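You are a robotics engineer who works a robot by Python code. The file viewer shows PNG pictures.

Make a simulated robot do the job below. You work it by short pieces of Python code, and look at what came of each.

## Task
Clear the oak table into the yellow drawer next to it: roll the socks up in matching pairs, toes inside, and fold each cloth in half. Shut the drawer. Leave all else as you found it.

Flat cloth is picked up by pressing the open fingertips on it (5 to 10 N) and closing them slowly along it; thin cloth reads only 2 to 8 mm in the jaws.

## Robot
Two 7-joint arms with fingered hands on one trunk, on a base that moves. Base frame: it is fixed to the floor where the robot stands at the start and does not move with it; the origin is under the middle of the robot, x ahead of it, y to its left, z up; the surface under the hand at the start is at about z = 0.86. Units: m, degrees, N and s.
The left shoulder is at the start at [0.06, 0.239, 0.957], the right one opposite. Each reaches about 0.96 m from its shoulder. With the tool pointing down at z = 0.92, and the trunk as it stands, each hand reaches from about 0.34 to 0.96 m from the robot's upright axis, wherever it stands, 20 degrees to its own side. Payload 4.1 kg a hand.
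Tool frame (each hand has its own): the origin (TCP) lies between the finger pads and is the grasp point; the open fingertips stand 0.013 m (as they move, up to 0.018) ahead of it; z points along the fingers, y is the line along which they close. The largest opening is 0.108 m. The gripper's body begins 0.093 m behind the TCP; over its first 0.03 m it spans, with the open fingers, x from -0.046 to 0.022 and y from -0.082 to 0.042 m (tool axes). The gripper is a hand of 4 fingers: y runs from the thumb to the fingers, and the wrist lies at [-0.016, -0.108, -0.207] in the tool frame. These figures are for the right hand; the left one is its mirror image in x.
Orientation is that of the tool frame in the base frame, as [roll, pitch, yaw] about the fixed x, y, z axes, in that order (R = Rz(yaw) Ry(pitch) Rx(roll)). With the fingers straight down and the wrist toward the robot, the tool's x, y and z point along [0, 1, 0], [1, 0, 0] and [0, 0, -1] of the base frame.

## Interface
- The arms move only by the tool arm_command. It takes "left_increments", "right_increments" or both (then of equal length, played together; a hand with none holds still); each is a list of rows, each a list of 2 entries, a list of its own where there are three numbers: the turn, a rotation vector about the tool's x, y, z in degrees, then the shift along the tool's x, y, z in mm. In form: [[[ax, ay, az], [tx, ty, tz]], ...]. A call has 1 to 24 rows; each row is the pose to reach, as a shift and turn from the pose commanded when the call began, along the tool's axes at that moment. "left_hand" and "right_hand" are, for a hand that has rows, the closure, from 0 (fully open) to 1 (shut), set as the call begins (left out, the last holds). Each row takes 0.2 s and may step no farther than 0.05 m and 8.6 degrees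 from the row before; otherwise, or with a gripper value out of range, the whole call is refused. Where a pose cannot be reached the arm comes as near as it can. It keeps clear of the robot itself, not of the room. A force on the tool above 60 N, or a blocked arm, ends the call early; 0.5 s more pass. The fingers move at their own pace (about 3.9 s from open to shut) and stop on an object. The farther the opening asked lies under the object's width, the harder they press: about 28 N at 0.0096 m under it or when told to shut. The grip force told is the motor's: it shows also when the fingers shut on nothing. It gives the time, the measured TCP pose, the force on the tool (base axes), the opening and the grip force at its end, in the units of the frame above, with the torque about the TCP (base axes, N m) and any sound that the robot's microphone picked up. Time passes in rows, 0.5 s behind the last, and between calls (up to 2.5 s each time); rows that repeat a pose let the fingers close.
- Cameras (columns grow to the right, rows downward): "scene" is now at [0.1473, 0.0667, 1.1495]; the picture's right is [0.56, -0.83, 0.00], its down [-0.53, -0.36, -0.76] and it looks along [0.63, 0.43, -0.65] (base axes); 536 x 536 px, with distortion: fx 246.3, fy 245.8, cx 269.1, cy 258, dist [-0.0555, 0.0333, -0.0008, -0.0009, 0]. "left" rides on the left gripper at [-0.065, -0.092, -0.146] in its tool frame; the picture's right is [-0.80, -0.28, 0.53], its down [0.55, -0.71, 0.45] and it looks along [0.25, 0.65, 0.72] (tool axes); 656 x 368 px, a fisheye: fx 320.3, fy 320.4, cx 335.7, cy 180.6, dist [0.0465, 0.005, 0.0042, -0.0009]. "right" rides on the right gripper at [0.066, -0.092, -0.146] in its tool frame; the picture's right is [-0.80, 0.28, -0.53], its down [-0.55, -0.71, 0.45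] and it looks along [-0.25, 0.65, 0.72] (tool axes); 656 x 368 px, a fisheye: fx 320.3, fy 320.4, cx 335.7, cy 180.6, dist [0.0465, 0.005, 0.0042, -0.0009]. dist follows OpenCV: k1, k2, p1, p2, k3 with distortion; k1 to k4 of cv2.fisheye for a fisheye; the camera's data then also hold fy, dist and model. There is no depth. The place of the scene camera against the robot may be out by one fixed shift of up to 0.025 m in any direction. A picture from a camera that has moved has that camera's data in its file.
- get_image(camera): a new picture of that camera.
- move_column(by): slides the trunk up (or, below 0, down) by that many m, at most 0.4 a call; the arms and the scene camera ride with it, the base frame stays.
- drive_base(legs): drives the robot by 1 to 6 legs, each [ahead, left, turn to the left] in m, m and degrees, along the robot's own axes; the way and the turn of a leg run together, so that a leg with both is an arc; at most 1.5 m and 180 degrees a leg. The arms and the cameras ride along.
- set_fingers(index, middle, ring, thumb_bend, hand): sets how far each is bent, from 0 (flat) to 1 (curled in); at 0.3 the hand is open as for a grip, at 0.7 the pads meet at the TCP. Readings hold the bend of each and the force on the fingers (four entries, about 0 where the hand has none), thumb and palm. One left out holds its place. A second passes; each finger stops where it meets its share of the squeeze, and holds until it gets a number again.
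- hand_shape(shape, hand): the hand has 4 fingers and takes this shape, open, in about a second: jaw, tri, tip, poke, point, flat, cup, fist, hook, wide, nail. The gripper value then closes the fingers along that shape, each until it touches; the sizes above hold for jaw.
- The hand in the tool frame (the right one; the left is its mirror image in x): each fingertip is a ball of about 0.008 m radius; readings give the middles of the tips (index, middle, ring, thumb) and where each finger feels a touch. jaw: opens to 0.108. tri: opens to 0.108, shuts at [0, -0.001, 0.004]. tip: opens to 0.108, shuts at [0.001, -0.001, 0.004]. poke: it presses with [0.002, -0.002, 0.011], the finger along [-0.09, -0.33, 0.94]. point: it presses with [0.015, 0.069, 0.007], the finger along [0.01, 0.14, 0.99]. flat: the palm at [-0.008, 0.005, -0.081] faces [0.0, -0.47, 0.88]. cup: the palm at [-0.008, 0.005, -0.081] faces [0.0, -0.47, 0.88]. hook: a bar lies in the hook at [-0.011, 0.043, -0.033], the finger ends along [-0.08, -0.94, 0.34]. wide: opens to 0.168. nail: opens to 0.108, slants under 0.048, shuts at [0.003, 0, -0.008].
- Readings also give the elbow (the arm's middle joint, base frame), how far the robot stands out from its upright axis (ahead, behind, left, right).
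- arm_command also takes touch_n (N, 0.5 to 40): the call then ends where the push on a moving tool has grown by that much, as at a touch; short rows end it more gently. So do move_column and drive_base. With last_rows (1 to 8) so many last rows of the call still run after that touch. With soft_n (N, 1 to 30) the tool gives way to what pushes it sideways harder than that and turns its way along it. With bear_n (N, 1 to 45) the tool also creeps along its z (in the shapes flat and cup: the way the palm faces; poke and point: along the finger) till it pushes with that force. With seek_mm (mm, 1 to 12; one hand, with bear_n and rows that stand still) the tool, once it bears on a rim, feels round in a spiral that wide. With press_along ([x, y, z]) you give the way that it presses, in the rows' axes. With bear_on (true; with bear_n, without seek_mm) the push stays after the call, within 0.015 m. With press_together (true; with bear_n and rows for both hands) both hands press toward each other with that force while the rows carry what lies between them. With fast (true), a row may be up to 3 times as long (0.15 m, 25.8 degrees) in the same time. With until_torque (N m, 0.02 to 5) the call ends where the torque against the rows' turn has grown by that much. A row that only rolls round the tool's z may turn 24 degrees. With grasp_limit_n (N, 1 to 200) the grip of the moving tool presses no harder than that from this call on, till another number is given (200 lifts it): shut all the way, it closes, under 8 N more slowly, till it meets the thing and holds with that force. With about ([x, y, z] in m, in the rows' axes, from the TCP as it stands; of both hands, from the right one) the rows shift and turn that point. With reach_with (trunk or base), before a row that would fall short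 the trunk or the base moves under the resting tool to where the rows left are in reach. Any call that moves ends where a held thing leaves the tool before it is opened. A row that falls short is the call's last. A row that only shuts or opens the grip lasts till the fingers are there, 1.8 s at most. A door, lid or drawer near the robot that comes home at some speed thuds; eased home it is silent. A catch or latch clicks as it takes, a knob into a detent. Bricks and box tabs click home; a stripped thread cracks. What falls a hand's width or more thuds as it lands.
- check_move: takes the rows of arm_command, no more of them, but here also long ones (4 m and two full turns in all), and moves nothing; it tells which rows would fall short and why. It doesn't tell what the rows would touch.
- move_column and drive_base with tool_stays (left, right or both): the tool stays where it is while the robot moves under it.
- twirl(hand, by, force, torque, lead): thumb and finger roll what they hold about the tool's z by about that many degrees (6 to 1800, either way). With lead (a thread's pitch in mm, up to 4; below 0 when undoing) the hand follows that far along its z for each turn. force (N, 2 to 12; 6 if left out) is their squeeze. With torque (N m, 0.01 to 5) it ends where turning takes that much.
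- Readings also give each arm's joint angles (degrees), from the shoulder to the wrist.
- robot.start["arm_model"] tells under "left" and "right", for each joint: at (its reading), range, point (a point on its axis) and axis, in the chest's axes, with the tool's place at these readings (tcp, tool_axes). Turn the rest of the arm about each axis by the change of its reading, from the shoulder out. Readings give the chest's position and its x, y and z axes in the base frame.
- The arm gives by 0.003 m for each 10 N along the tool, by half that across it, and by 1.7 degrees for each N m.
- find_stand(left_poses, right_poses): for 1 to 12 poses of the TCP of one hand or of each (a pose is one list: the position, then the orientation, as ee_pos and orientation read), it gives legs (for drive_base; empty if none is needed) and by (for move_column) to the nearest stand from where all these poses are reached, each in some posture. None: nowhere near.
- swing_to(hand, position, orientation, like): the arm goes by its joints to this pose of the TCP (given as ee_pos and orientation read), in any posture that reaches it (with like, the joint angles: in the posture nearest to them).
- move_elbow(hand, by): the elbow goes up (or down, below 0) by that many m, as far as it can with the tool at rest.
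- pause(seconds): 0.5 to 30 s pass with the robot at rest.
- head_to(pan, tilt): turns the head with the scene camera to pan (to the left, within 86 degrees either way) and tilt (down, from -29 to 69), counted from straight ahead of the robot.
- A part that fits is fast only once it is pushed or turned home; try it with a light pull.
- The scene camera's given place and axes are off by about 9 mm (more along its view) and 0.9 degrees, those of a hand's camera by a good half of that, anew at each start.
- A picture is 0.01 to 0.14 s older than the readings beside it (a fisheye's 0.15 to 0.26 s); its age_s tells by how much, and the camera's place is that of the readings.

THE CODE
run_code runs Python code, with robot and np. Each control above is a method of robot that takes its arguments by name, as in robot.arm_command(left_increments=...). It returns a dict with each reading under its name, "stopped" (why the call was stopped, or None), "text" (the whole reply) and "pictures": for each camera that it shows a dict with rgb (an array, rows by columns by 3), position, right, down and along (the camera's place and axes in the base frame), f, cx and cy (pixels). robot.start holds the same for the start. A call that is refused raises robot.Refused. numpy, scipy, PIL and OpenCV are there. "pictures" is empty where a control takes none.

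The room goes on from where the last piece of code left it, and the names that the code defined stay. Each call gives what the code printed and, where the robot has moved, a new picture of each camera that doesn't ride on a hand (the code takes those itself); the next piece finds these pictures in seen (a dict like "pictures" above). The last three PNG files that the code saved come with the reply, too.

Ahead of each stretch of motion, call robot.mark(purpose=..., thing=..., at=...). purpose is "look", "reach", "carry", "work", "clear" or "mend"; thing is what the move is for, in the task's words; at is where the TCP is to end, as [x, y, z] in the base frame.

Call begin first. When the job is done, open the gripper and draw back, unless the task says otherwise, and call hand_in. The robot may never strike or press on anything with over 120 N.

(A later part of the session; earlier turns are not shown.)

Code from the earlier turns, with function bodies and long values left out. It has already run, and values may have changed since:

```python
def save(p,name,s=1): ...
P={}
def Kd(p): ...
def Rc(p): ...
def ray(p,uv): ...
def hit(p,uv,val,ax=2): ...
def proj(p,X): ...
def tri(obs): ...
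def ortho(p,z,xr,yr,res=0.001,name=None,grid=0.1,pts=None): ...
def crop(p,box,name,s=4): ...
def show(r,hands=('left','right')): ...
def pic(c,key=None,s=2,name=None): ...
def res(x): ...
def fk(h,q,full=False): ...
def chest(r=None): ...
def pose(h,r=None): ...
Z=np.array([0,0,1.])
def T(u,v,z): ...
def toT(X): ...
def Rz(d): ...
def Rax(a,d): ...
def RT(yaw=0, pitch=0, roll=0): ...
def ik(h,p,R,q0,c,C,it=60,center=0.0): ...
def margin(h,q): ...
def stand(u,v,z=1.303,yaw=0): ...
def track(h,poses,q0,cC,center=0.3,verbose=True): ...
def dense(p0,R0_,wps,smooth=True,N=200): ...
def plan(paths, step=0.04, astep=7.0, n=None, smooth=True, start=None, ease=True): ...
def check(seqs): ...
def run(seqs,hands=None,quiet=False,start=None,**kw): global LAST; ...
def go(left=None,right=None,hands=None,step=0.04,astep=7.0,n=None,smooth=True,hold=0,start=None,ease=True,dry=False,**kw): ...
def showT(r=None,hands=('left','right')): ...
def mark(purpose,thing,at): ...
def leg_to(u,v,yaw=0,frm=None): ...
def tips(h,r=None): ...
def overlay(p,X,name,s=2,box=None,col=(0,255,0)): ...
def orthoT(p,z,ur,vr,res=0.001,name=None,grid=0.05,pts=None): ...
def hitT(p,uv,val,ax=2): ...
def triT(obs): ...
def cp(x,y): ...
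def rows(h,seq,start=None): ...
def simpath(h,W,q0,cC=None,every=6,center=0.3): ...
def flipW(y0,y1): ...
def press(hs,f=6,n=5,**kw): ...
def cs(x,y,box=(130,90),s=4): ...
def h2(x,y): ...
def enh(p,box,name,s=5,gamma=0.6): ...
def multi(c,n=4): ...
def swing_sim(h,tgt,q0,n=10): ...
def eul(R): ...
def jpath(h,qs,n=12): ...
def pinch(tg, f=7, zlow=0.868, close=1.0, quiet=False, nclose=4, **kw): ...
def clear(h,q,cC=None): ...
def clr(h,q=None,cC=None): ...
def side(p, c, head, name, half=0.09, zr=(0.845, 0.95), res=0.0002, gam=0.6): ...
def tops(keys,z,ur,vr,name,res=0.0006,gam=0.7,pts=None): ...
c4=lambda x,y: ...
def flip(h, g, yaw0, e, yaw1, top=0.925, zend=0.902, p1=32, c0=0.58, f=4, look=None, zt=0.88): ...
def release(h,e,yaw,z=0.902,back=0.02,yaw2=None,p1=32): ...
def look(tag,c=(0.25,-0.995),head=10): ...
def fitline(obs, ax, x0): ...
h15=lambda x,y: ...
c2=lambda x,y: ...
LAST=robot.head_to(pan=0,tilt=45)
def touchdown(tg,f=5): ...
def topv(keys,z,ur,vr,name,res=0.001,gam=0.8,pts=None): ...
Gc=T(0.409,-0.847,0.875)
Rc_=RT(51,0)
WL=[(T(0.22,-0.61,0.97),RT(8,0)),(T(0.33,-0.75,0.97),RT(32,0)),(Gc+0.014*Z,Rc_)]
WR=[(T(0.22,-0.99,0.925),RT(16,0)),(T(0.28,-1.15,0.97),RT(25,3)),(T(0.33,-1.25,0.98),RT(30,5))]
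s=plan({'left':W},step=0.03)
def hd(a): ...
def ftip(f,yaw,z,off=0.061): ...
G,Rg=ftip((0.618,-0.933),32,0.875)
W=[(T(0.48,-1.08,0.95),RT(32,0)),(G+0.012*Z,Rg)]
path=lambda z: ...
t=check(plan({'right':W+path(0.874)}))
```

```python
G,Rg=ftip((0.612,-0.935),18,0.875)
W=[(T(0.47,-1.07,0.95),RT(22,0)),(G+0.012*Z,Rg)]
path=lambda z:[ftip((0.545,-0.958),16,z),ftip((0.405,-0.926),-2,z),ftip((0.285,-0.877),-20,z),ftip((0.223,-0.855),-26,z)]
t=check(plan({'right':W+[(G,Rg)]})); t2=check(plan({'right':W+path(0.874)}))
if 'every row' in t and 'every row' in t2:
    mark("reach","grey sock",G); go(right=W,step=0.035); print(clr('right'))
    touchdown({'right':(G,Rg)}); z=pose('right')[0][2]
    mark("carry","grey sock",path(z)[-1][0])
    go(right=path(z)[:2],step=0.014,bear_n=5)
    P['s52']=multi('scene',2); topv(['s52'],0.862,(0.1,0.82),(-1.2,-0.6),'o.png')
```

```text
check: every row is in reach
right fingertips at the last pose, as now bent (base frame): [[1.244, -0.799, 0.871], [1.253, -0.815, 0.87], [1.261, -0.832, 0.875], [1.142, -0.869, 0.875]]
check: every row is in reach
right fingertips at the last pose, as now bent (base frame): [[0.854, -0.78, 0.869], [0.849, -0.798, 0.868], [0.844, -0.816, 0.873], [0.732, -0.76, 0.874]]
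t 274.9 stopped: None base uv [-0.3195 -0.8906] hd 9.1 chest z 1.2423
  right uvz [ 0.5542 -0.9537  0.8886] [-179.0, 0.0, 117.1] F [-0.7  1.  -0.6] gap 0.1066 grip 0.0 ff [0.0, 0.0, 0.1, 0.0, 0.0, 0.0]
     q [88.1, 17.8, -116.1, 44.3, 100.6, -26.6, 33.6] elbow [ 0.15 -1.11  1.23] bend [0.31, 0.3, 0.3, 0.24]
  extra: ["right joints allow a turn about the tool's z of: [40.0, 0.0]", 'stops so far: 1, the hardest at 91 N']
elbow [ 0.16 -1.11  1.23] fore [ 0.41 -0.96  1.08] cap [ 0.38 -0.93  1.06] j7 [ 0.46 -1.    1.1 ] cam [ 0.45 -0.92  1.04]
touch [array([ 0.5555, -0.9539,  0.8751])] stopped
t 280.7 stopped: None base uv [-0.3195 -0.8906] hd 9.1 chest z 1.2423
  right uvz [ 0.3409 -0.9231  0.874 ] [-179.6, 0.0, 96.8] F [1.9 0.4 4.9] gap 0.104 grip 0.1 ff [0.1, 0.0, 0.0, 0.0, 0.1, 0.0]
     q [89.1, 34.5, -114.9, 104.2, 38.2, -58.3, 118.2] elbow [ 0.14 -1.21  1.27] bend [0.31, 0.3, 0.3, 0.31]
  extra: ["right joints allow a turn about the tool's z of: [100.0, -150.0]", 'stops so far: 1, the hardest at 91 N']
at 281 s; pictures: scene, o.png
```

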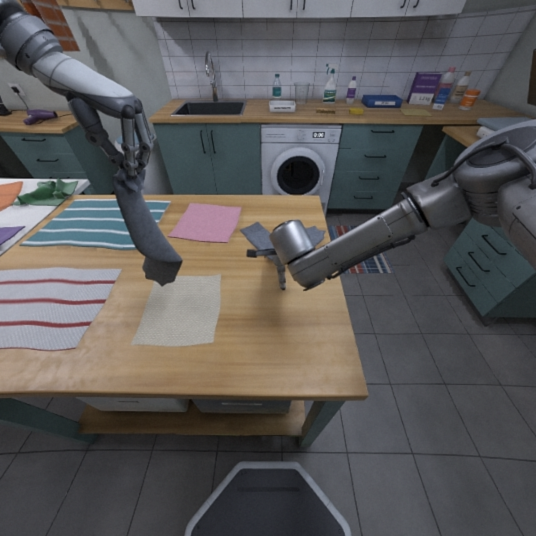

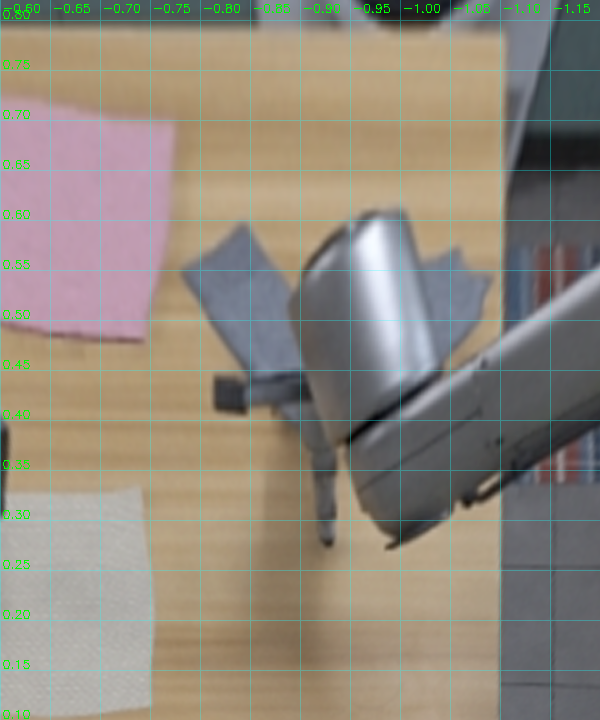

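```python
go(right=[ftip((0.32,-0.895),-8,z),ftip((0.255,-0.855),-12,z)],step=0.014,bear_n=5,quiet=True)
mark("reach","grey sock, foot",T(0.36,-0.99,0.875))
p0,Ra=pose('right')
go(right=[(p0+0.04*Z,Ra),(T(0.27,-0.98,0.96),RT(30,0)),(T(0.32,-1.12,0.96),RT(70,0))],hands={'right':0.5},step=0.035); print(clr('right'))
P['s53']=multi('scene',2); P['r53']=multi('right',1); topv(['s53','r53'],0.862,(0.1,0.62),(-1.15,-0.7),'o.png',res=0.0008)
```

```text
t 287.5 stopped: None base uv [-0.3195 -0.8906] hd 9.1 chest z 1.2421
  right uvz [ 0.3232 -1.1193  0.9557] [-179.7, -0.4, 168.8] F [-1.3  0.  -0.5] gap 0.0536 grip 0.0 ff [0.0, 0.0, 0.0, 0.1, 0.1, 0.0]
     q [106.1, 57.7, -146.5, 95.8, 22.1, 25.0, 65.9] elbow [ 0.07 -1.33  1.4 ] bend [0.5, 0.5, 0.5, 0.5]
  extra: ["right joints allow a turn about the tool's z of: [210.0, -310.0]", 'stops so far: 1, the hardest at 91 N']
elbow [ 0.07 -1.33  1.39] fore [ 0.26 -1.26  1.13] cap [ 0.23 -1.29  1.1 ] j7 [ 0.3  -1.23  1.16] cam [ 0.23 -1.18  1.1 ]
at 288 s; pictures: scene, o.png
```

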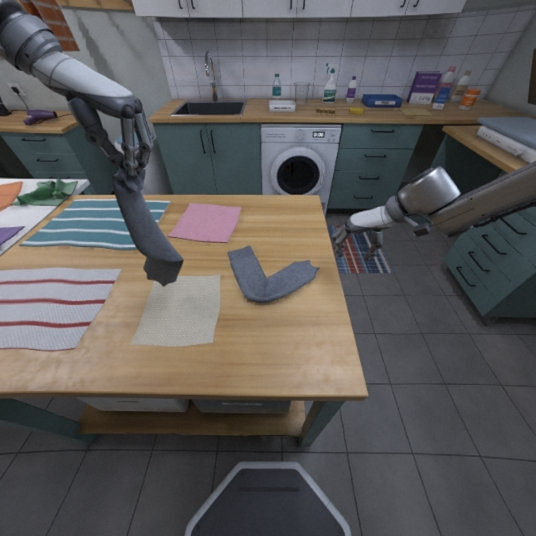

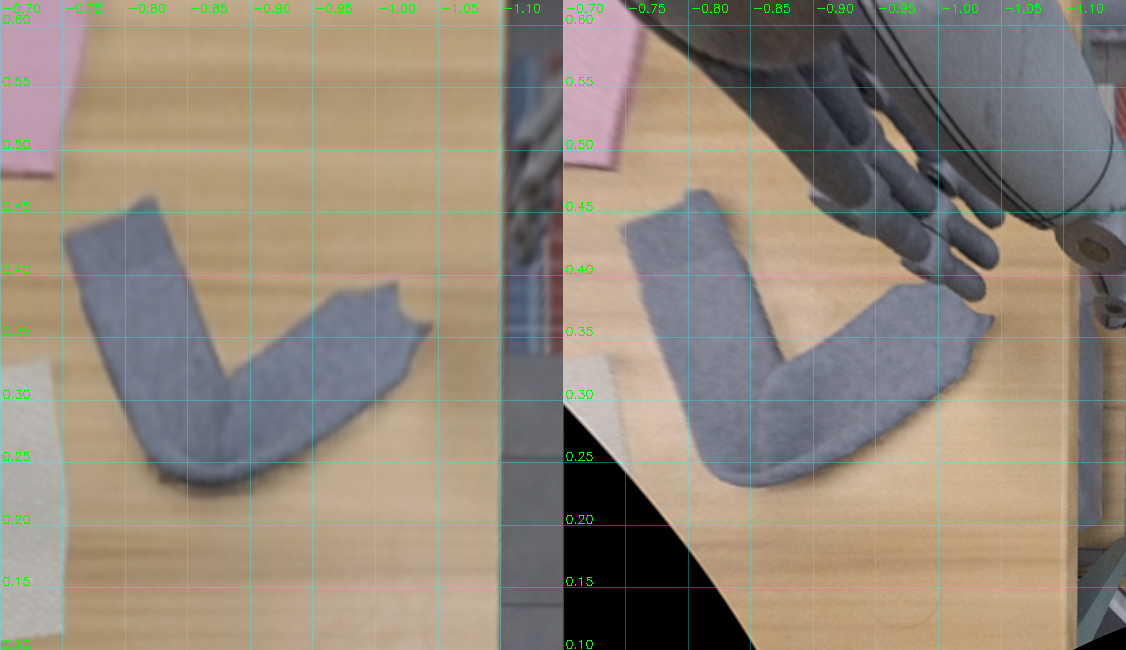

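```python
G=T(0.331,-0.969,0.875); Rg=RT(116,0)
W=[(T(0.33,-1.02,0.93),RT(100,0)),(G+0.012*Z,Rg)]
path=lambda z:[(T(0.275,-0.985,z),RT(88,0)),(T(0.215,-0.985,z),RT(68,0)),(T(0.145,-0.98,z),RT(62,0))]
t=check(plan({'right':W+path(0.874)}))
if 'every row' in t:
    mark("reach","grey sock, foot",G); go(right=W,step=0.03,quiet=True); print(clr('right'))
    touchdown({'right':(G,Rg)}); z=pose('right')[0][2]
    mark("carry","grey sock",path(z)[-1][0])
    go(right=path(z),step=0.014,astep=4,bear_n=4)
    P['s54']=multi('scene',2); topv(['s54'],0.862,(0.0,0.55),(-1.15,-0.7),'o.png',res=0.0008)
```

```text
check: every row is in reach
right fingertips at the last pose, as now bent (base frame): [[0.796, -0.89, 0.871], [0.813, -0.895, 0.871], [0.83, -0.9, 0.875], [0.784, -0.959, 0.872]]
elbow [ 0.15 -1.22  1.27] fore [ 0.38 -1.11  1.06] cap [ 0.38 -1.15  1.04] j7 [ 0.39 -1.06  1.1 ] cam [ 0.31 -1.08  1.03]
touch [array([ 0.3317, -0.968 ,  0.8744])] stopped
t 295.8 stopped: None base uv [-0.3195 -0.8906] hd 9.1 chest z 1.2423
  right uvz [ 0.1444 -0.9819  0.8741] [179.9, 0.0, 161.1] F [ 0.5 -0.5  2.8] gap 0.0537 grip 0.0 ff [0.0, 0.0, 0.0, 0.0, 0.0, 0.0]
     q [88.7, 56.0, -130.6, 126.1, -6.9, -22.6, 93.6] elbow [ 0.08 -1.34  1.3 ] bend [0.51, 0.51, 0.5, 0.5]
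  extra: ["right joints allow a turn about the tool's z of: [120.0, -320.0]", 'stops so far: 1, the hardest at 91 N']
at 296 s; pictures: scene, o.png
```

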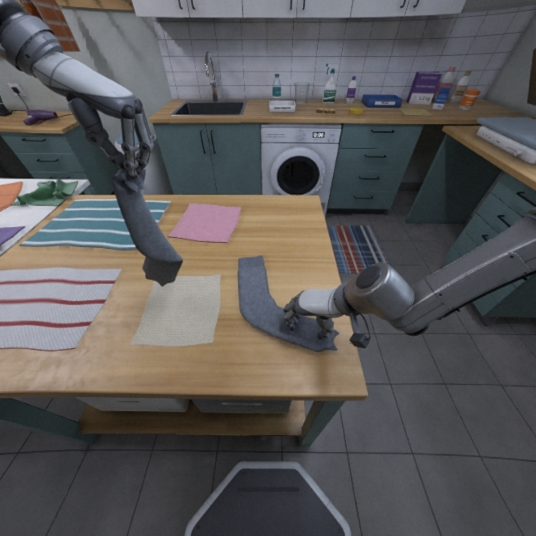

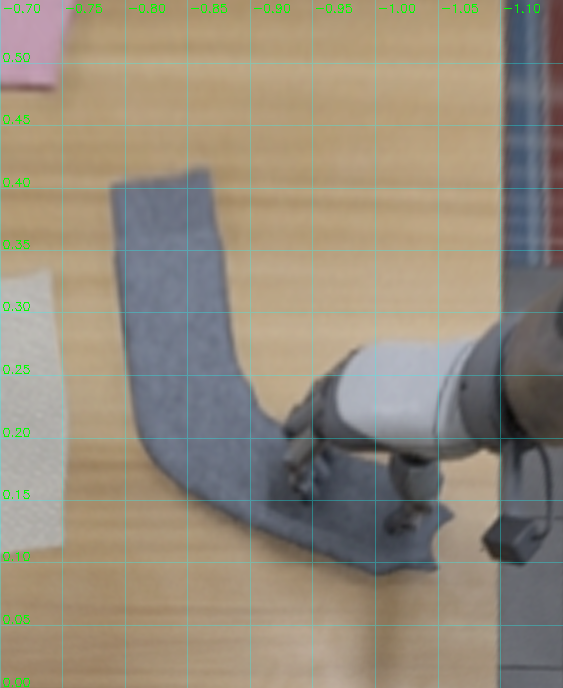

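```python
p0,Ra=pose('right')
WR=[(p0+0.04*Z,Ra),(T(0.16,-1.12,0.95),RT(55,5)),(T(0.20,-1.24,0.97),RT(48,22))]
WL=[(T(0.235,-0.70,1.235),RT(-92,0)),(T(0.20,-0.85,1.225),RT(-115,0)),(T(0.16,-0.98,1.22),RT(-135,0))]
s=plan({'left':WL,'right':WR},step=0.025); t=check(s)
if 'every row' in t:
    mark("carry","grey sock",T(0.37,-0.83,0.89)); run(s); LAST=robot.pause(seconds=1.5)
    P['s55']=multi('scene',1); P['r55']=multi('right',1); P['l55']=multi('left',1)
    enh(P['s55'],(230,130,400,380),'a.png',4); enh(P['r55'],(0,0,450,300),'b.png',2); enh(P['l55'],(256,68,656,368),'c.png',2)
```

```text
check: every row is in reach
left fingertips at the last pose, as now bent (base frame): [[0.797, -0.918, 1.216], [0.815, -0.931, 1.214], [0.83, -0.94, 1.22], [0.812, -0.916, 1.216]]
right fingertips at the last pose, as now bent (base frame): [[0.899, -1.14, 0.977], [0.915, -1.15, 0.977], [0.93, -1.159, 0.981], [0.874, -1.2, 0.952]]
t 300.0 stopped: None base uv [-0.3195 -0.8906] hd 9.1 chest z 1.2399
  left uvz [ 0.1596 -0.9818  1.2194] [179.8, -0.1, -36.1] F [0.2 0.7 0.7] gap 0.0 grip 19.7 ff [0.0, 0.1, 0.0, 0.0, 0.0, 0.0]
     q [86.2, 25.2, -39.0, 98.1, 118.9, -94.4, -36.5] elbow [ 0.15 -0.62  1.27] bend [0.69, 0.71, 0.72, 0.7]
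  right uvz [ 0.2004 -1.2401  0.9676] [158.0, -0.1, 146.9] F [-0.4  0.8 -1.1] gap 0.0536 grip 0.0 ff [0.0, 0.0, 0.0, 0.0, 0.0, 0.0]
     q [26.1, 96.6, -62.5, 118.9, 10.5, 12.0, 59.6] elbow [-0.19 -1.51  1.27] bend [0.5, 0.5, 0.5, 0.5]
  extra: ["left joints allow a turn about the tool's z of: [130.0, -220.0]", "right joints allow a turn about the tool's z of: [150.0, -360.0]", 'stops so far: 1, the hardest at 91 N']
at 302 s; pictures: scene, a.png, b.png, c.png
```

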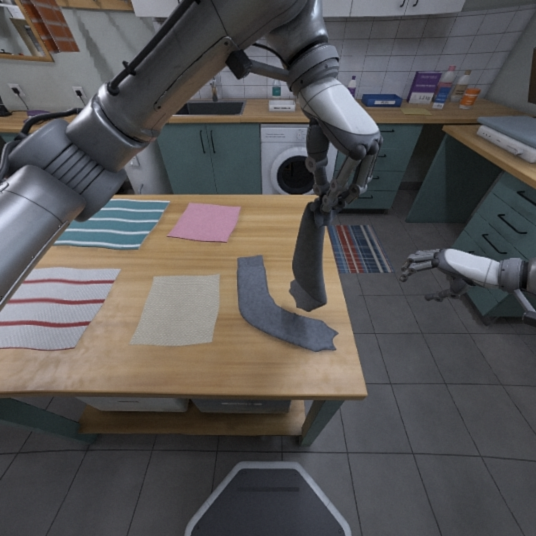

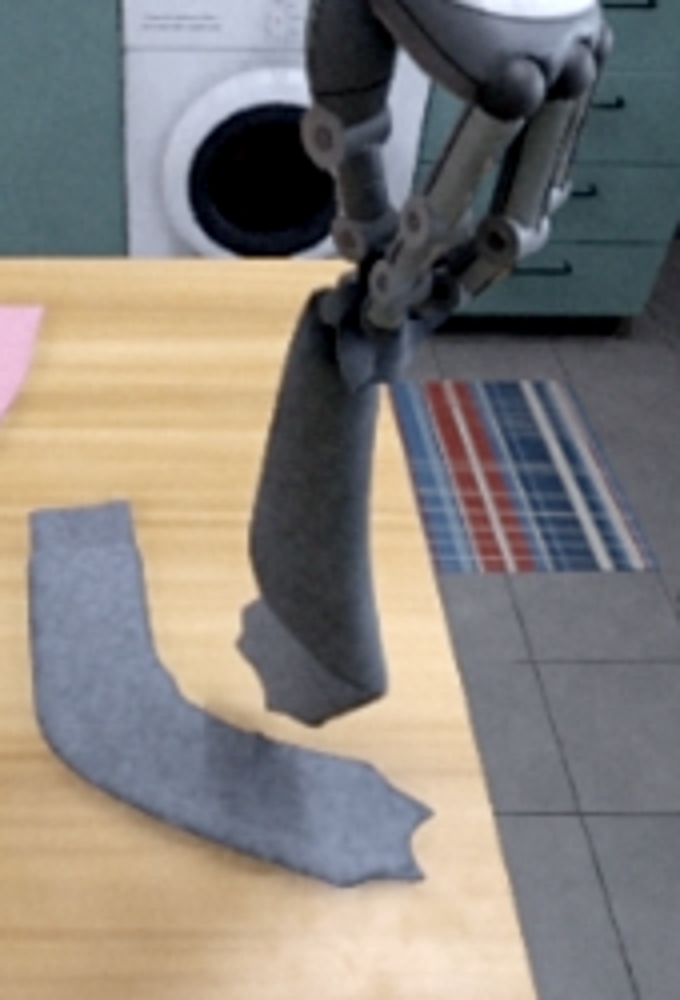

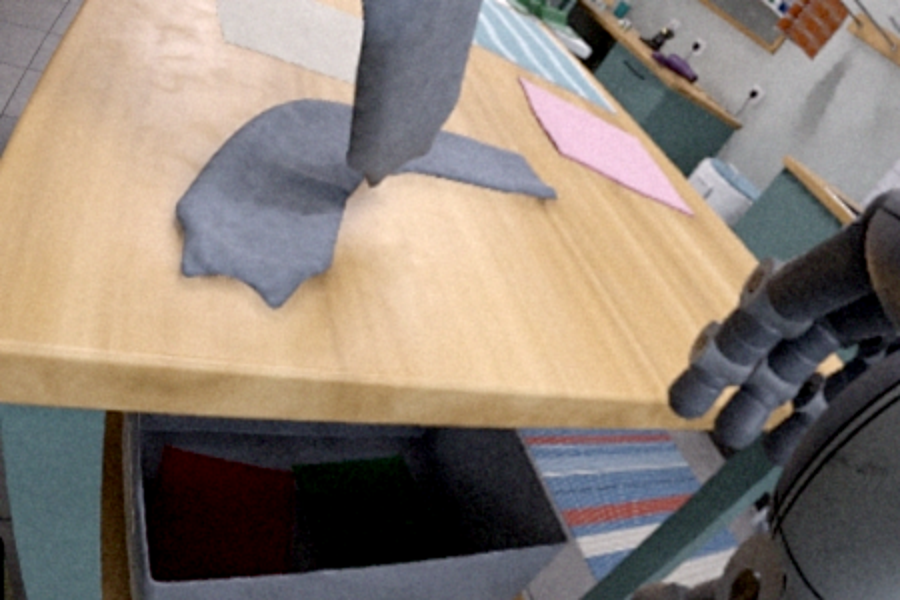

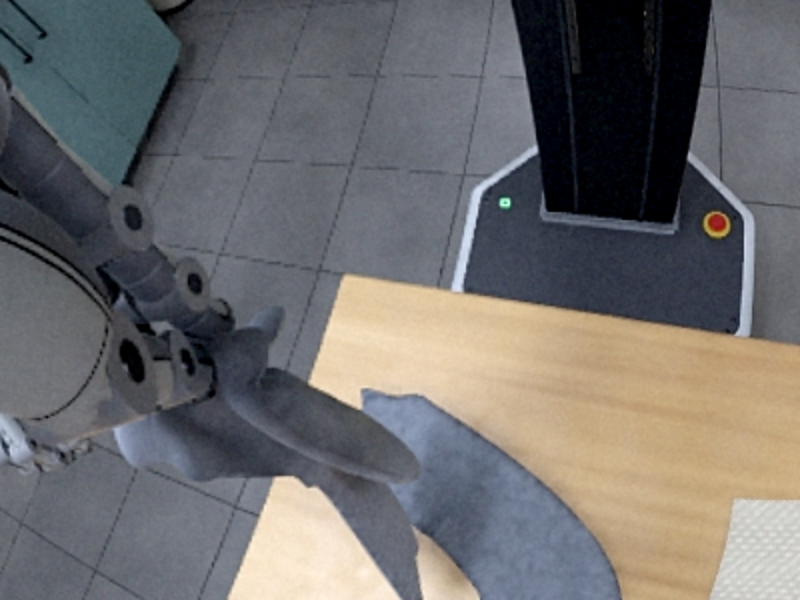

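```python
S={'hornA':(237,646),'hornB':(268,708),'sh1':(244,610),'sh2':(315,726)}
Rp={'tip':(372,187),'l':(348,160),'r':(430,152),'r2':(458,105)}
for a,pa in S.items():
    for b,pb in Rp.items():
        X,e=triT([(P['s55'],cs(*pa,(230,130),4)),(P['r55'],h2(*pb))])
        if e[0]<0.008: print(a,b,X,e, 'left px',np.round((proj(P['l55'],T(*X))[0]-[256,68])*2))
enh(P['r55'],(150,0,260,110),'b.png',7); enh(P['s55'],(280,260,340,320),'a.png',10)
```

```text
hornA r [ 0.2384 -0.9435  0.9043] [0.0031, 0.0031] left px [416. 607.]
hornB tip [ 0.205 -0.963  0.88 ] [0.0023, 0.0023] left px [413. 551.]
hornB l [ 0.1887 -0.9604  0.895 ] [0.003, 0.003] left px [420. 530.]
sh1 r2 [ 0.2383 -0.9459  0.9417] [0.0028, 0.0028] left px [401. 609.]
sh2 tip [ 0.1885 -0.9908  0.893 ] [0.0072, 0.0072] left px [381. 517.]
sh2 l [ 0.1742 -0.9874  0.9061] [0.0021, 0.0021] left px [387. 498.]
at 302 s; pictures: b.png, a.png
```

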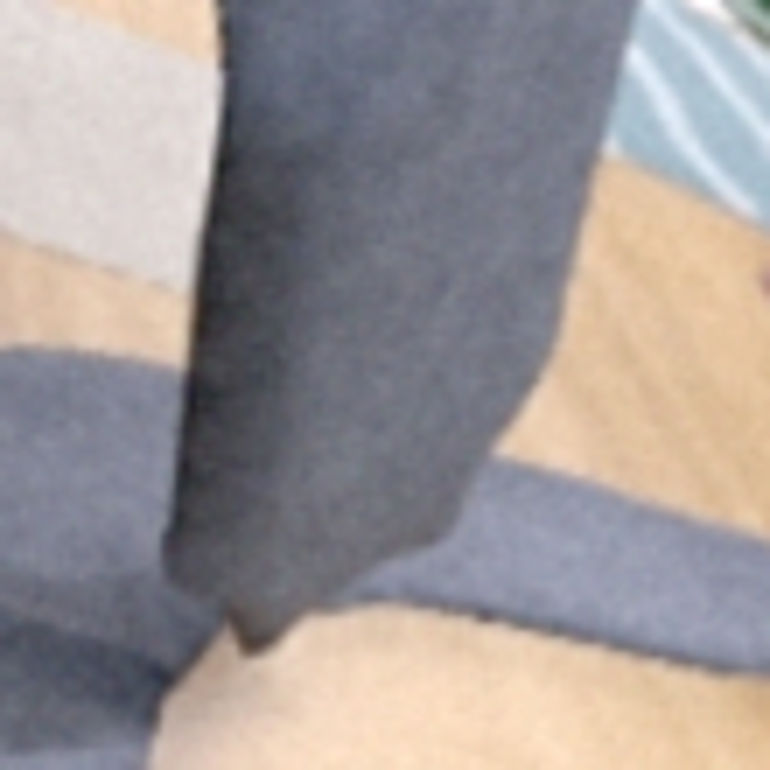

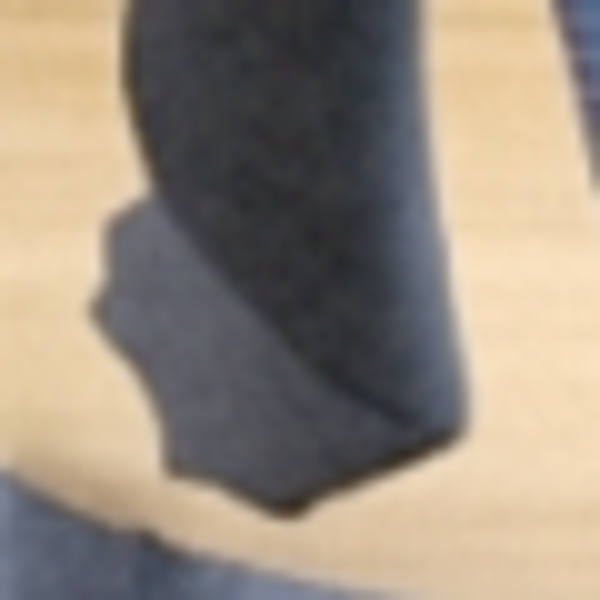

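```python
W1=[(T(0.11,-1.0,1.225),RT(-175,0)),(T(0.06,-1.02,1.22),RT(-210,0))]
W2=[(T(0.06,-1.018,1.20),RT(-210,0)),(T(0.10,-0.975,1.165),RT(-205,0)),(T(0.17,-0.89,1.09),RT(-175,0)),(T(0.27,-0.83,0.99),RT(-150,0)),(T(0.36,-0.83,0.887),RT(-135,8))]
t=check(plan({'left':W1+W2}))
if 'every row' in t:
    go(left=W1,step=0.02,astep=6); LAST=robot.pause(seconds=1.5)
    P['s56']=multi('scene',1); P['r56']=multi('right',1)
    enh(P['s56'],(270,250,400,400),'a.png',6); enh(P['r56'],(40,0,260,200),'b.png',4)
```

```text
check: every row is in reach
left fingertips at the last pose, as now bent (base frame): [[0.97, -0.735, 0.884], [0.989, -0.749, 0.883], [1.005, -0.757, 0.889], [0.986, -0.733, 0.884]]
t 305.9 stopped: None base uv [-0.3195 -0.8906] hd 9.1 chest z 1.2426
  left uvz [ 0.06   -1.0192  1.2196] [179.8, 0.4, -111.1] F [0.3 0.7 0.5] gap 0.0 grip 19.9 ff [0.0, 0.0, 0.0, 0.1, 0.0, 0.0]
     q [108.0, 13.3, -57.4, 88.3, 143.8, -112.1, -96.5] elbow [ 0.13 -0.75  1.38] bend [0.69, 0.71, 0.72, 0.7]
  extra: ["left joints allow a turn about the tool's z of: [70.0, -150.0]", 'stops so far: 1, the hardest at 91 N']
at 308 s; pictures: scene, a.png, b.png
```

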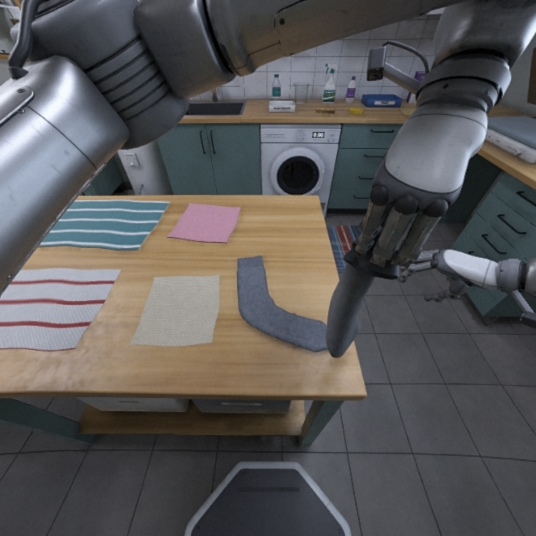

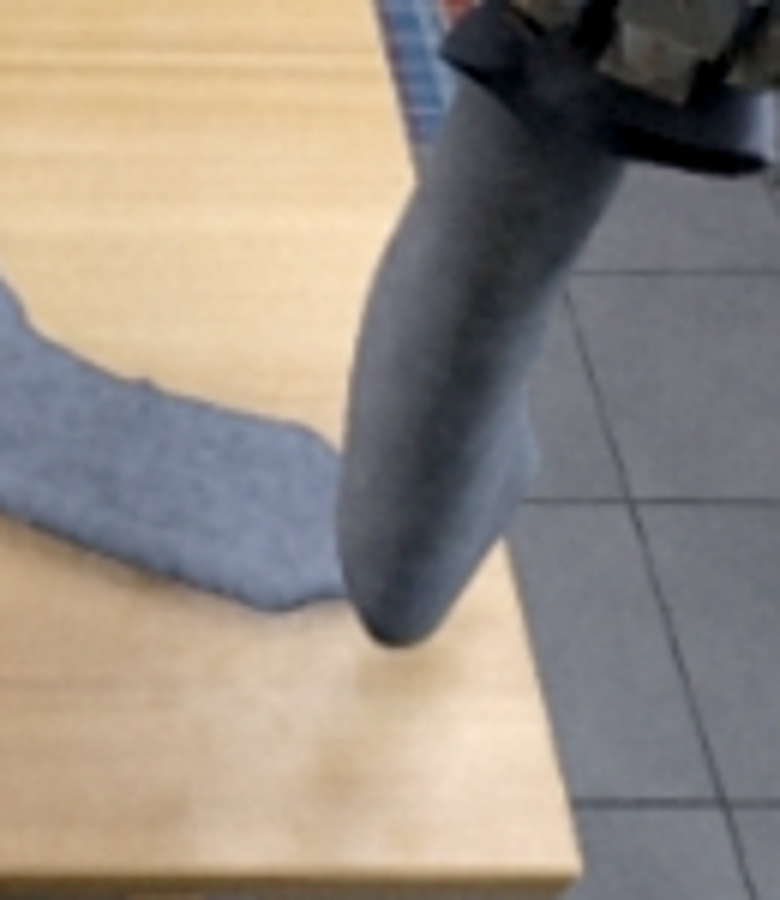

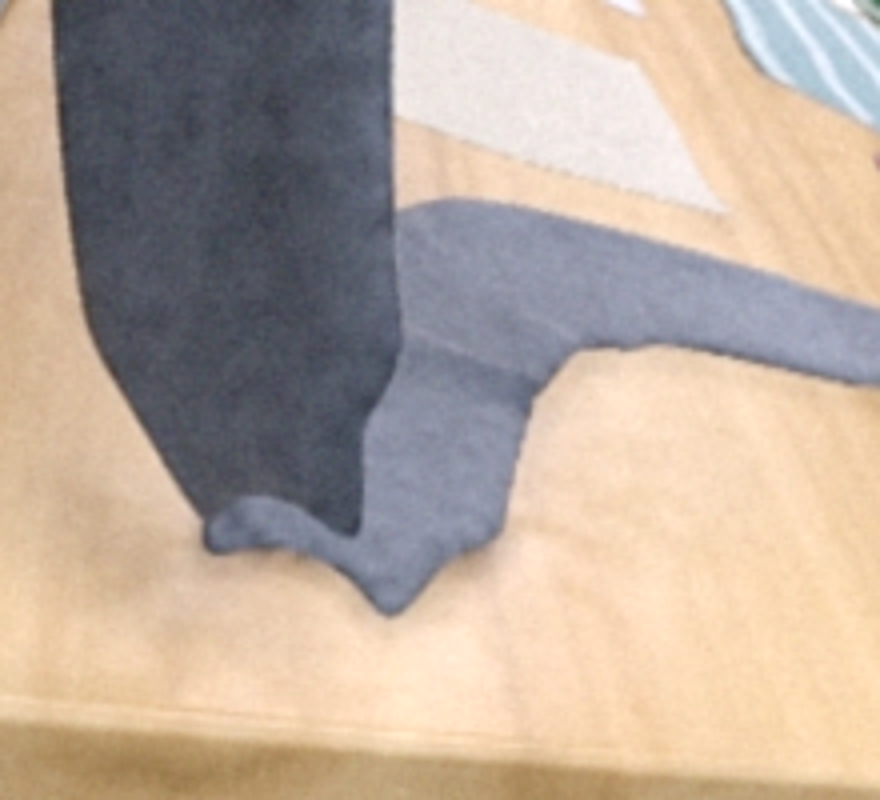

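```python
W=[(T(0.047,-1.043,1.218),RT(-210,0)),(T(0.055,-1.03,1.195),RT(-210,0)),(T(0.095,-0.97,1.16),RT(-203,0)),(T(0.13,-0.925,1.125),RT(-188,0))]
s=plan({'left':W},step=0.016); t=check(s)
if 'every row' in t:
    run(s)
    P['s57']=multi('scene',1); P['r57']=multi('right',2)
    enh(P['s57'],(230,230,400,380),'a.png',5); enh(P['r57'],(40,0,260,200),'b.png',4)
```

```text
check: every row is in reach
left fingertips at the last pose, as now bent (base frame): [[0.767, -0.859, 1.12], [0.767, -0.882, 1.119], [0.77, -0.9, 1.125], [0.778, -0.871, 1.121]]
t 311.3 stopped: None base uv [-0.3195 -0.8906] hd 9.1 chest z 1.2417
  left uvz [ 0.1297 -0.9251  1.1249] [179.9, -0.2, -88.9] F [0.  0.8 0.8] gap 0.0 grip 19.9 ff [0.1, 0.1, 0.1, 0.1, 0.1, 0.0]
     q [97.2, 29.8, -67.9, 98.7, 138.4, -98.6, -93.7] elbow [ 0.15 -0.62  1.34] bend [0.69, 0.71, 0.72, 0.7]
  extra: ["left joints allow a turn about the tool's z of: [100.0, -100.0]", 'stops so far: 1, the hardest at 91 N']
at 312 s; pictures: scene, a.png, b.png
```

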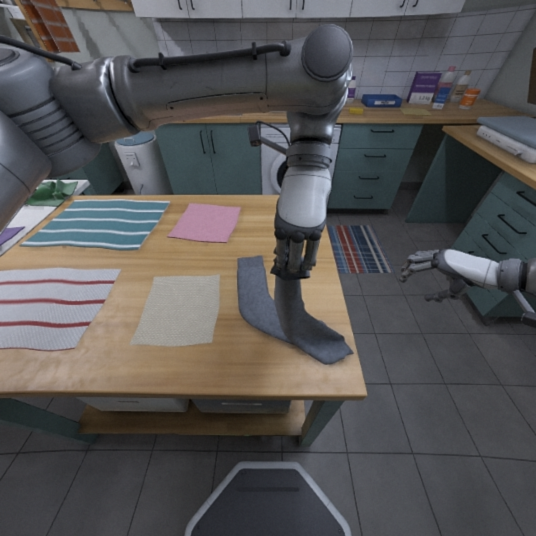

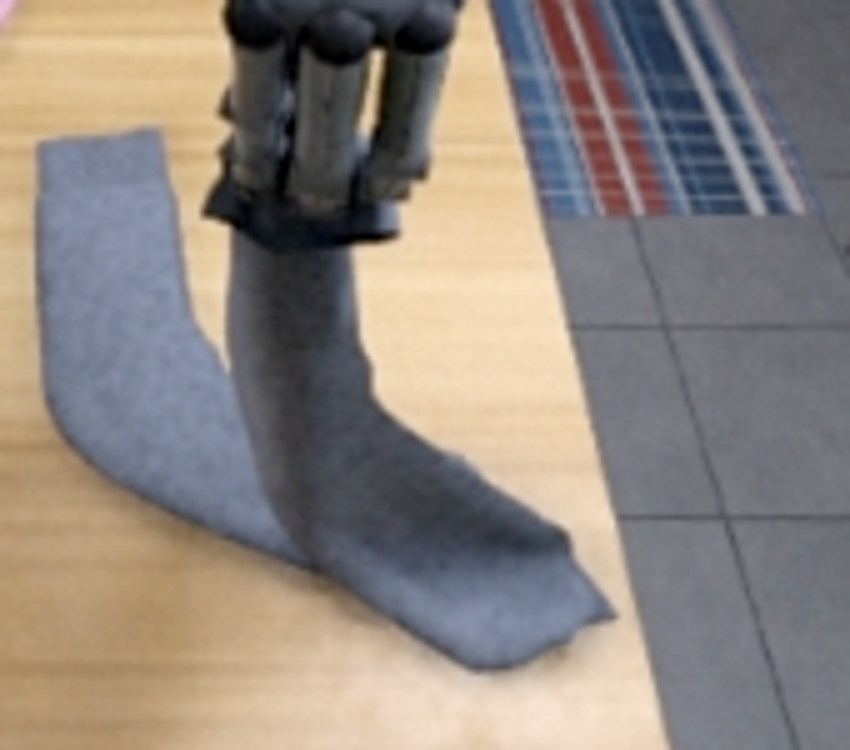

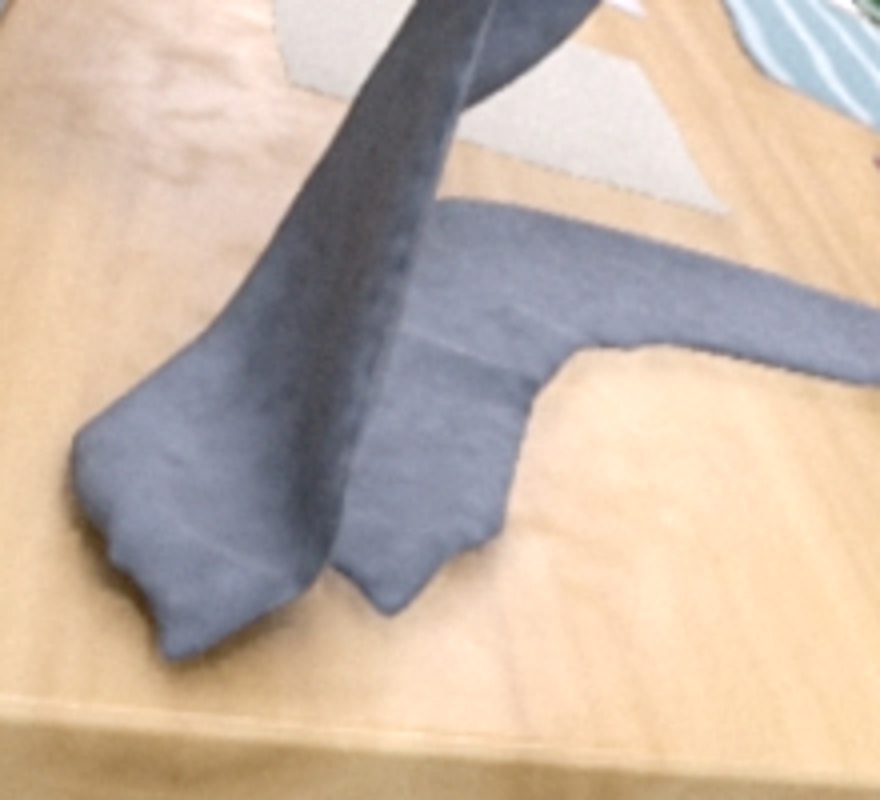

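```python
W=[(T(0.135,-0.975,1.178),RT(-200,0)),(T(0.198,-1.018,1.185),RT(-200,0))]
s=plan({'left':W},step=0.016); t=check(s)
if 'every row' in t:
    run(s)
    P['s58']=multi('scene',1); P['r58']=multi('right',2)
    enh(P['s58'],(230,230,400,380),'a.png',5); enh(P['r58'],(40,0,260,200),'b.png',4)
```

```text
check: every row is in reach
left fingertips at the last pose, as now bent (base frame): [[0.852, -0.94, 1.181], [0.847, -0.963, 1.18], [0.846, -0.981, 1.186], [0.86, -0.954, 1.182]]
t 314.4 stopped: None base uv [-0.3195 -0.8906] hd 9.1 chest z 1.2428
  left uvz [ 0.198  -1.0176  1.1853] [-179.9, 0.1, -100.8] F [-0.4  1.8 -0.2] gap 0.0 grip 20.7 ff [0.0, 0.0, 0.0, 0.0, 0.0, 0.0]
     q [112.1, 10.8, -74.7, 60.7, 141.1, -114.5, -117.5] elbow [ 0.12 -0.77  1.39] bend [0.69, 0.71, 0.72, 0.7]
  extra: ["left joints allow a turn about the tool's z of: [20.0, -160.0]", 'stops so far: 1, the hardest at 91 N']
at 315 s; pictures: scene, a.png, b.png
```

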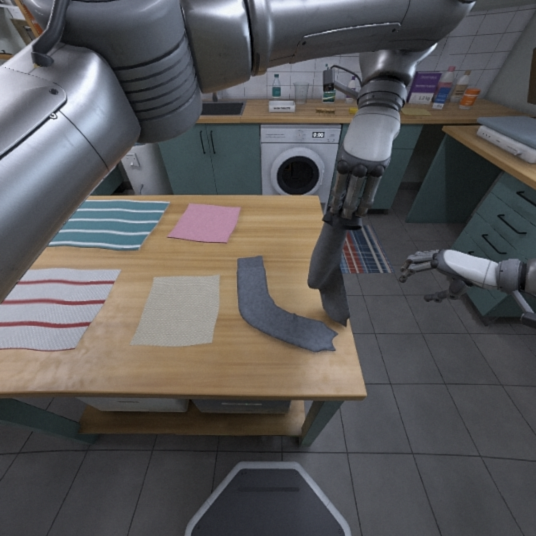

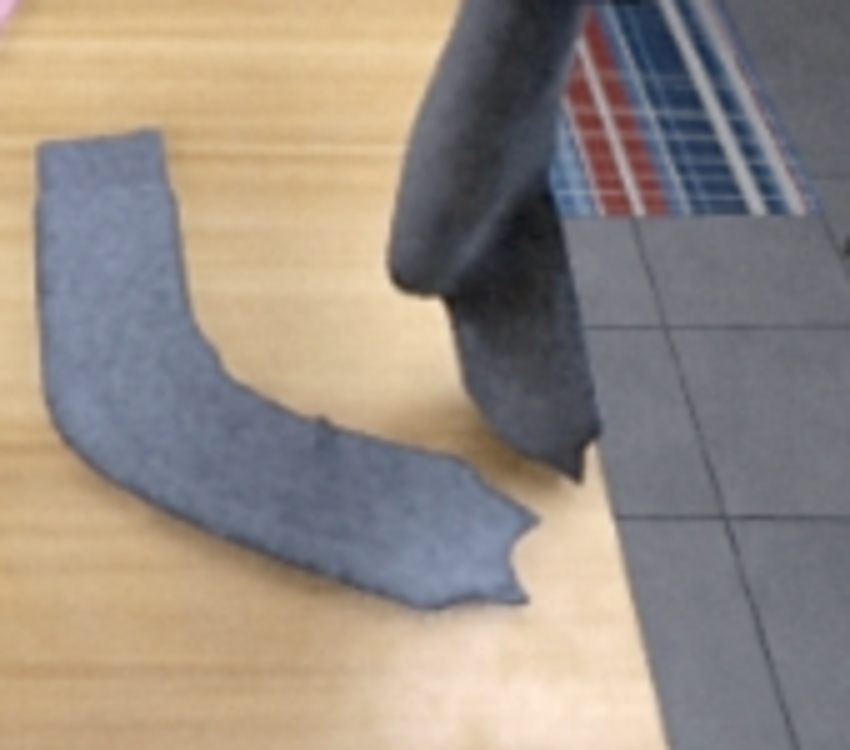

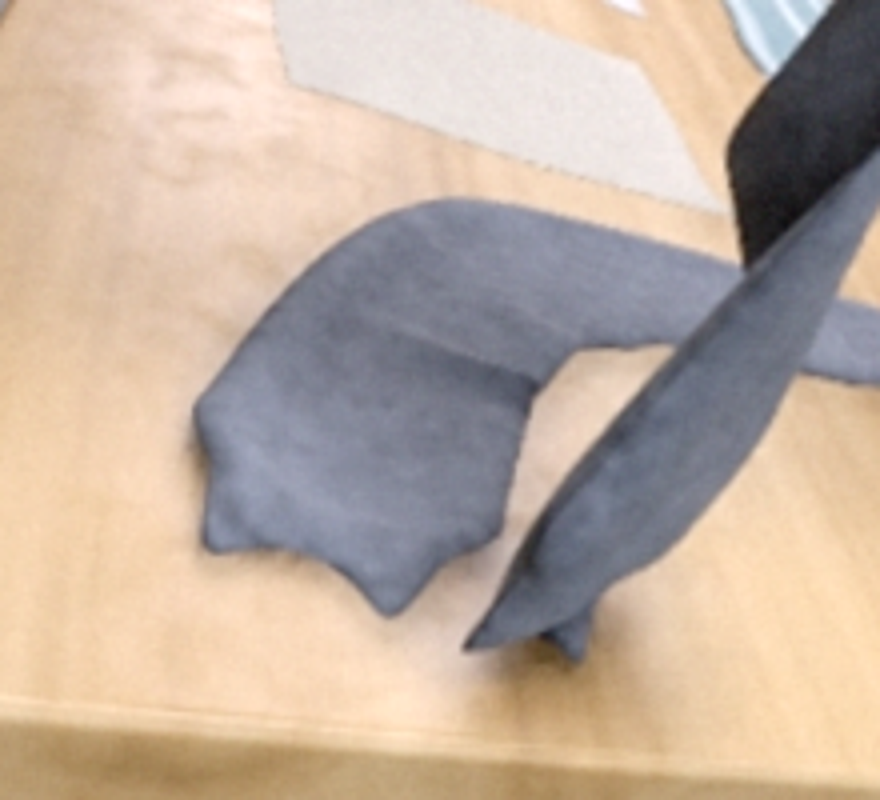

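```python
sa=lambda x,y:cs(x,y,(230,230),5); rb=lambda x,y:cs(x,y,(40,0),4)
for a in [(580,483),(598,435),(470,400),(392,270),(445,295)]:
    for b in [(466,649),(582,661),(545,520),(620,585),(730,150),(745,265)]:
        X,e=triT([(P['s58'],sa(*a)),(P['r58'],rb(*b))])
        if e[0]<0.007: print(a,b,X,e)
print('G1 horns',triT([(P['s58'],sa(528,601)),(P['r58'],rb(210,548))]),triT([(P['s58'],sa(540,520)),(P['r58'],rb(393,614))]))
P['l58']=multi('left',1); enh(P['l58'],(256,68,656,368),'c.png',2)
```

```text
(580, 483) (466, 649) [ 0.1525 -1.0838  0.8721] [0.0023, 0.0023]
(598, 435) (582, 661) [ 0.1743 -1.0954  0.8829] [0.0029, 0.0029]
(598, 435) (545, 520) [ 0.1568 -1.0848  0.9115] [0.0027, 0.0027]
(470, 400) (582, 661) [ 0.2125 -1.0428  0.8403] [0.0061, 0.0061]
(470, 400) (545, 520) [ 0.1883 -1.033   0.8786] [0.0058, 0.0058]
(470, 400) (620, 585) [ 0.2082 -1.0385  0.8617] [0.0018, 0.0018]
(392, 270) (730, 150) [ 0.2063 -0.9836  0.9709] [0.0017, 0.0017]
(392, 270) (745, 265) [ 0.2264 -0.9887  0.9439] [0.0029, 0.0029]
(445, 295) (730, 150) [ 0.1923 -1.0067  0.9758] [0.0022, 0.0022]
(445, 295) (745, 265) [ 0.2101 -1.0126  0.9511] [0.0013, 0.0013]
G1 horns (array([ 0.0964, -1.0487,  0.8615]), [0.0027, 0.0027]) (array([ 0.1396, -1.063 ,  0.861 ]), [0.0034, 0.0034])
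at 315 s; pictures: c.png
```

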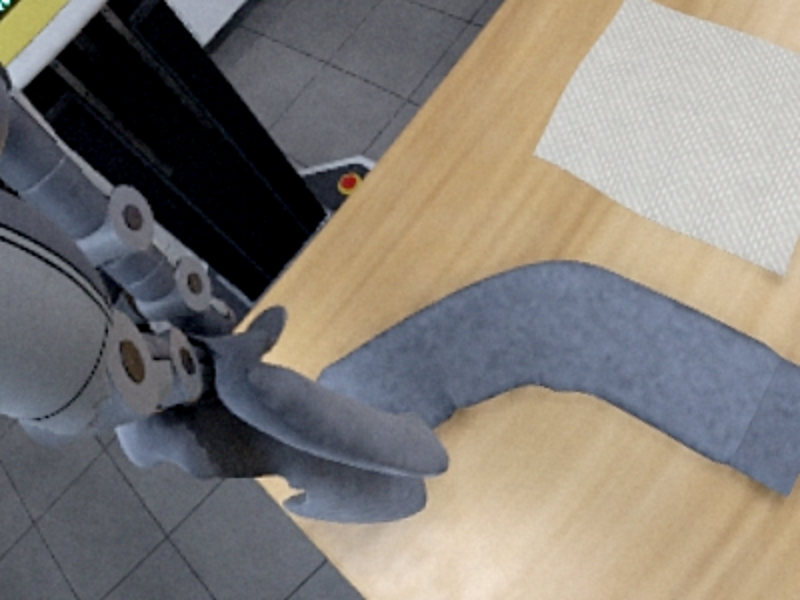

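```python
W=[(T(0.175,-1.005,1.20),RT(-195,0)),(T(0.14,-0.995,1.198),RT(-185,0)),(T(0.145,-0.975,1.178),RT(-182,0))]
s=plan({'left':W},step=0.012); t=check(s)
if 'every row' in t:
    run(s)
    P['s59']=multi('scene',1); P['r59']=multi('right',2)
    enh(P['s59'],(230,230,400,380),'a.png',5); enh(P['r59'],(40,0,260,200),'b.png',4)
```

```text
check: every row is in reach
left fingertips at the last pose, as now bent (base frame): [[0.789, -0.907, 1.173], [0.791, -0.93, 1.172], [0.795, -0.947, 1.178], [0.801, -0.918, 1.174]]
t 317.3 stopped: None base uv [-0.3195 -0.8906] hd 9.1 chest z 1.2419
  left uvz [ 0.145  -0.9753  1.1786] [-179.9, 0.0, -83.2] F [-0.1  0.5  1.6] gap 0.0 grip 19.7 ff [0.0, 0.1, 0.0, 0.0, 0.0, 0.1]
     q [111.3, 25.7, -77.4, 85.3, 149.2, -95.2, -98.0] elbow [ 0.12 -0.68  1.42] bend [0.69, 0.71, 0.72, 0.7]
  extra: ["left joints allow a turn about the tool's z of: [90.0, -140.0]", 'stops so far: 1, the hardest at 91 N']
at 319 s; pictures: scene, a.png, b.png
```

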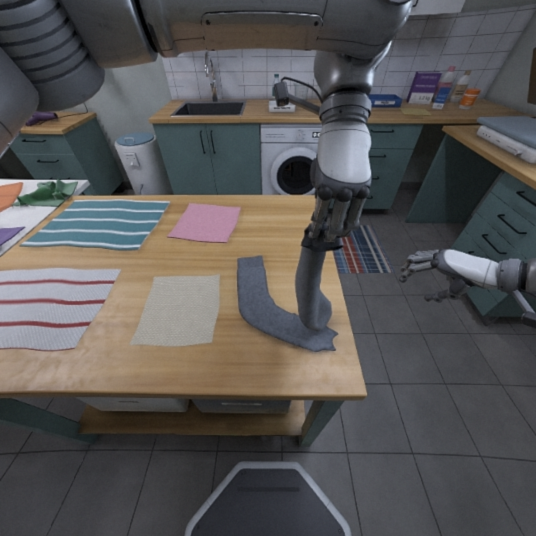

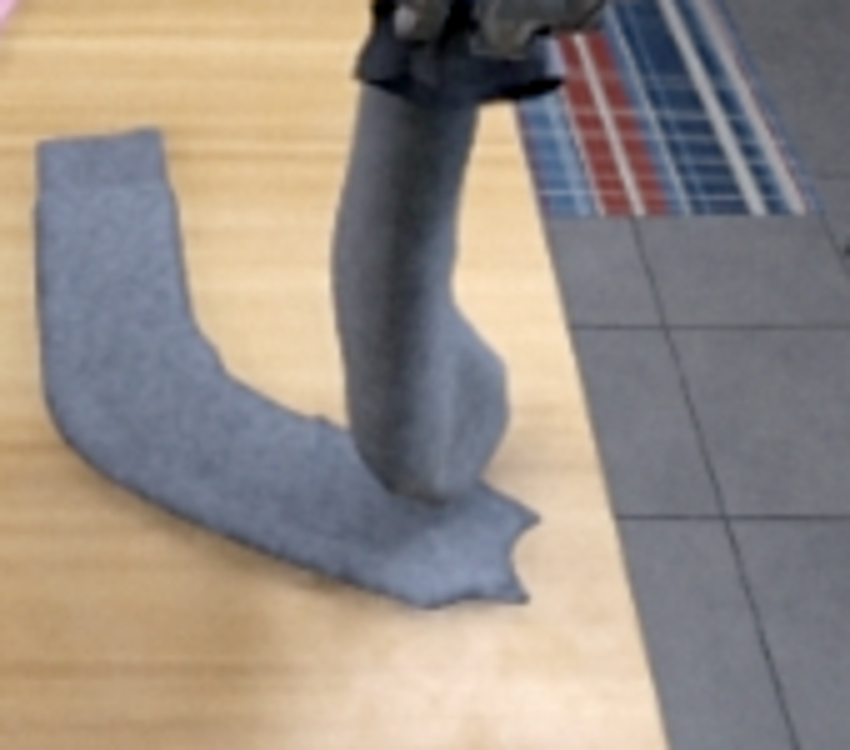

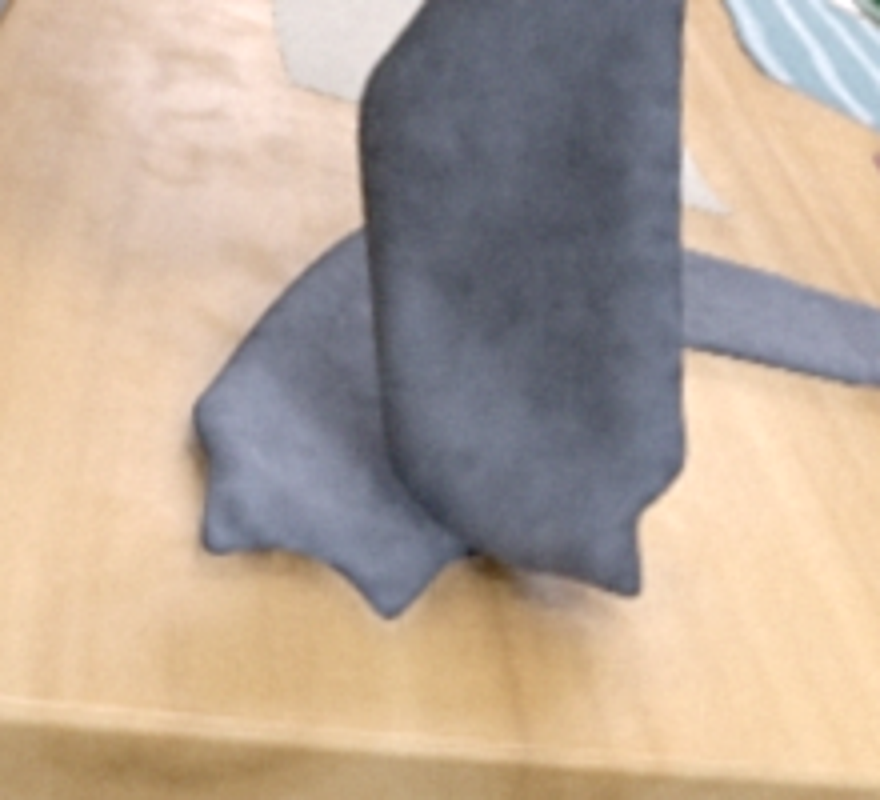

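```python
showT()
```

```text
t 317.3 stopped: None base uv [-0.3195 -0.8906] hd 9.1 chest z 1.2419
  left uvz [ 0.145  -0.9753  1.1786] [-179.9, 0.0, -83.2] F [-0.1  0.5  1.6] gap 0.0 grip 19.7 ff [0.0, 0.1, 0.0, 0.0, 0.0, 0.1]
     q [111.3, 25.7, -77.4, 85.3, 149.2, -95.2, -98.0] elbow [ 0.12 -0.68  1.42] bend [0.69, 0.71, 0.72, 0.7]
  right uvz [ 0.2005 -1.24    0.9675] [158.0, -0.1, 146.9] F [-0.5  2.4 -0.3] gap 0.0536 grip 0.0 ff [0.1, 0.0, 0.0, 0.0, 0.0, 0.1]
     q [25.8, 96.4, -62.4, 118.8, 10.6, 11.9, 59.4] elbow [-0.19 -1.51  1.27] bend [0.5, 0.5, 0.5, 0.5]
  extra: ["left joints allow a turn about the tool's z of: [90.0, -140.0]", 'stops so far: 1, the hardest at 91 N']
at 319 s; pictures: none, as the robot has not moved
```

```python
P['s']=multi('scene',3); P['r']=multi('right',3); P['l']=multi('left',3)
save(P['s'],'s.png',2); save(P['r'],'r.png',2); save(P['l'],'l.png',2)
```

```text
at 319 s; pictures: s.png, r.png, l.png
```

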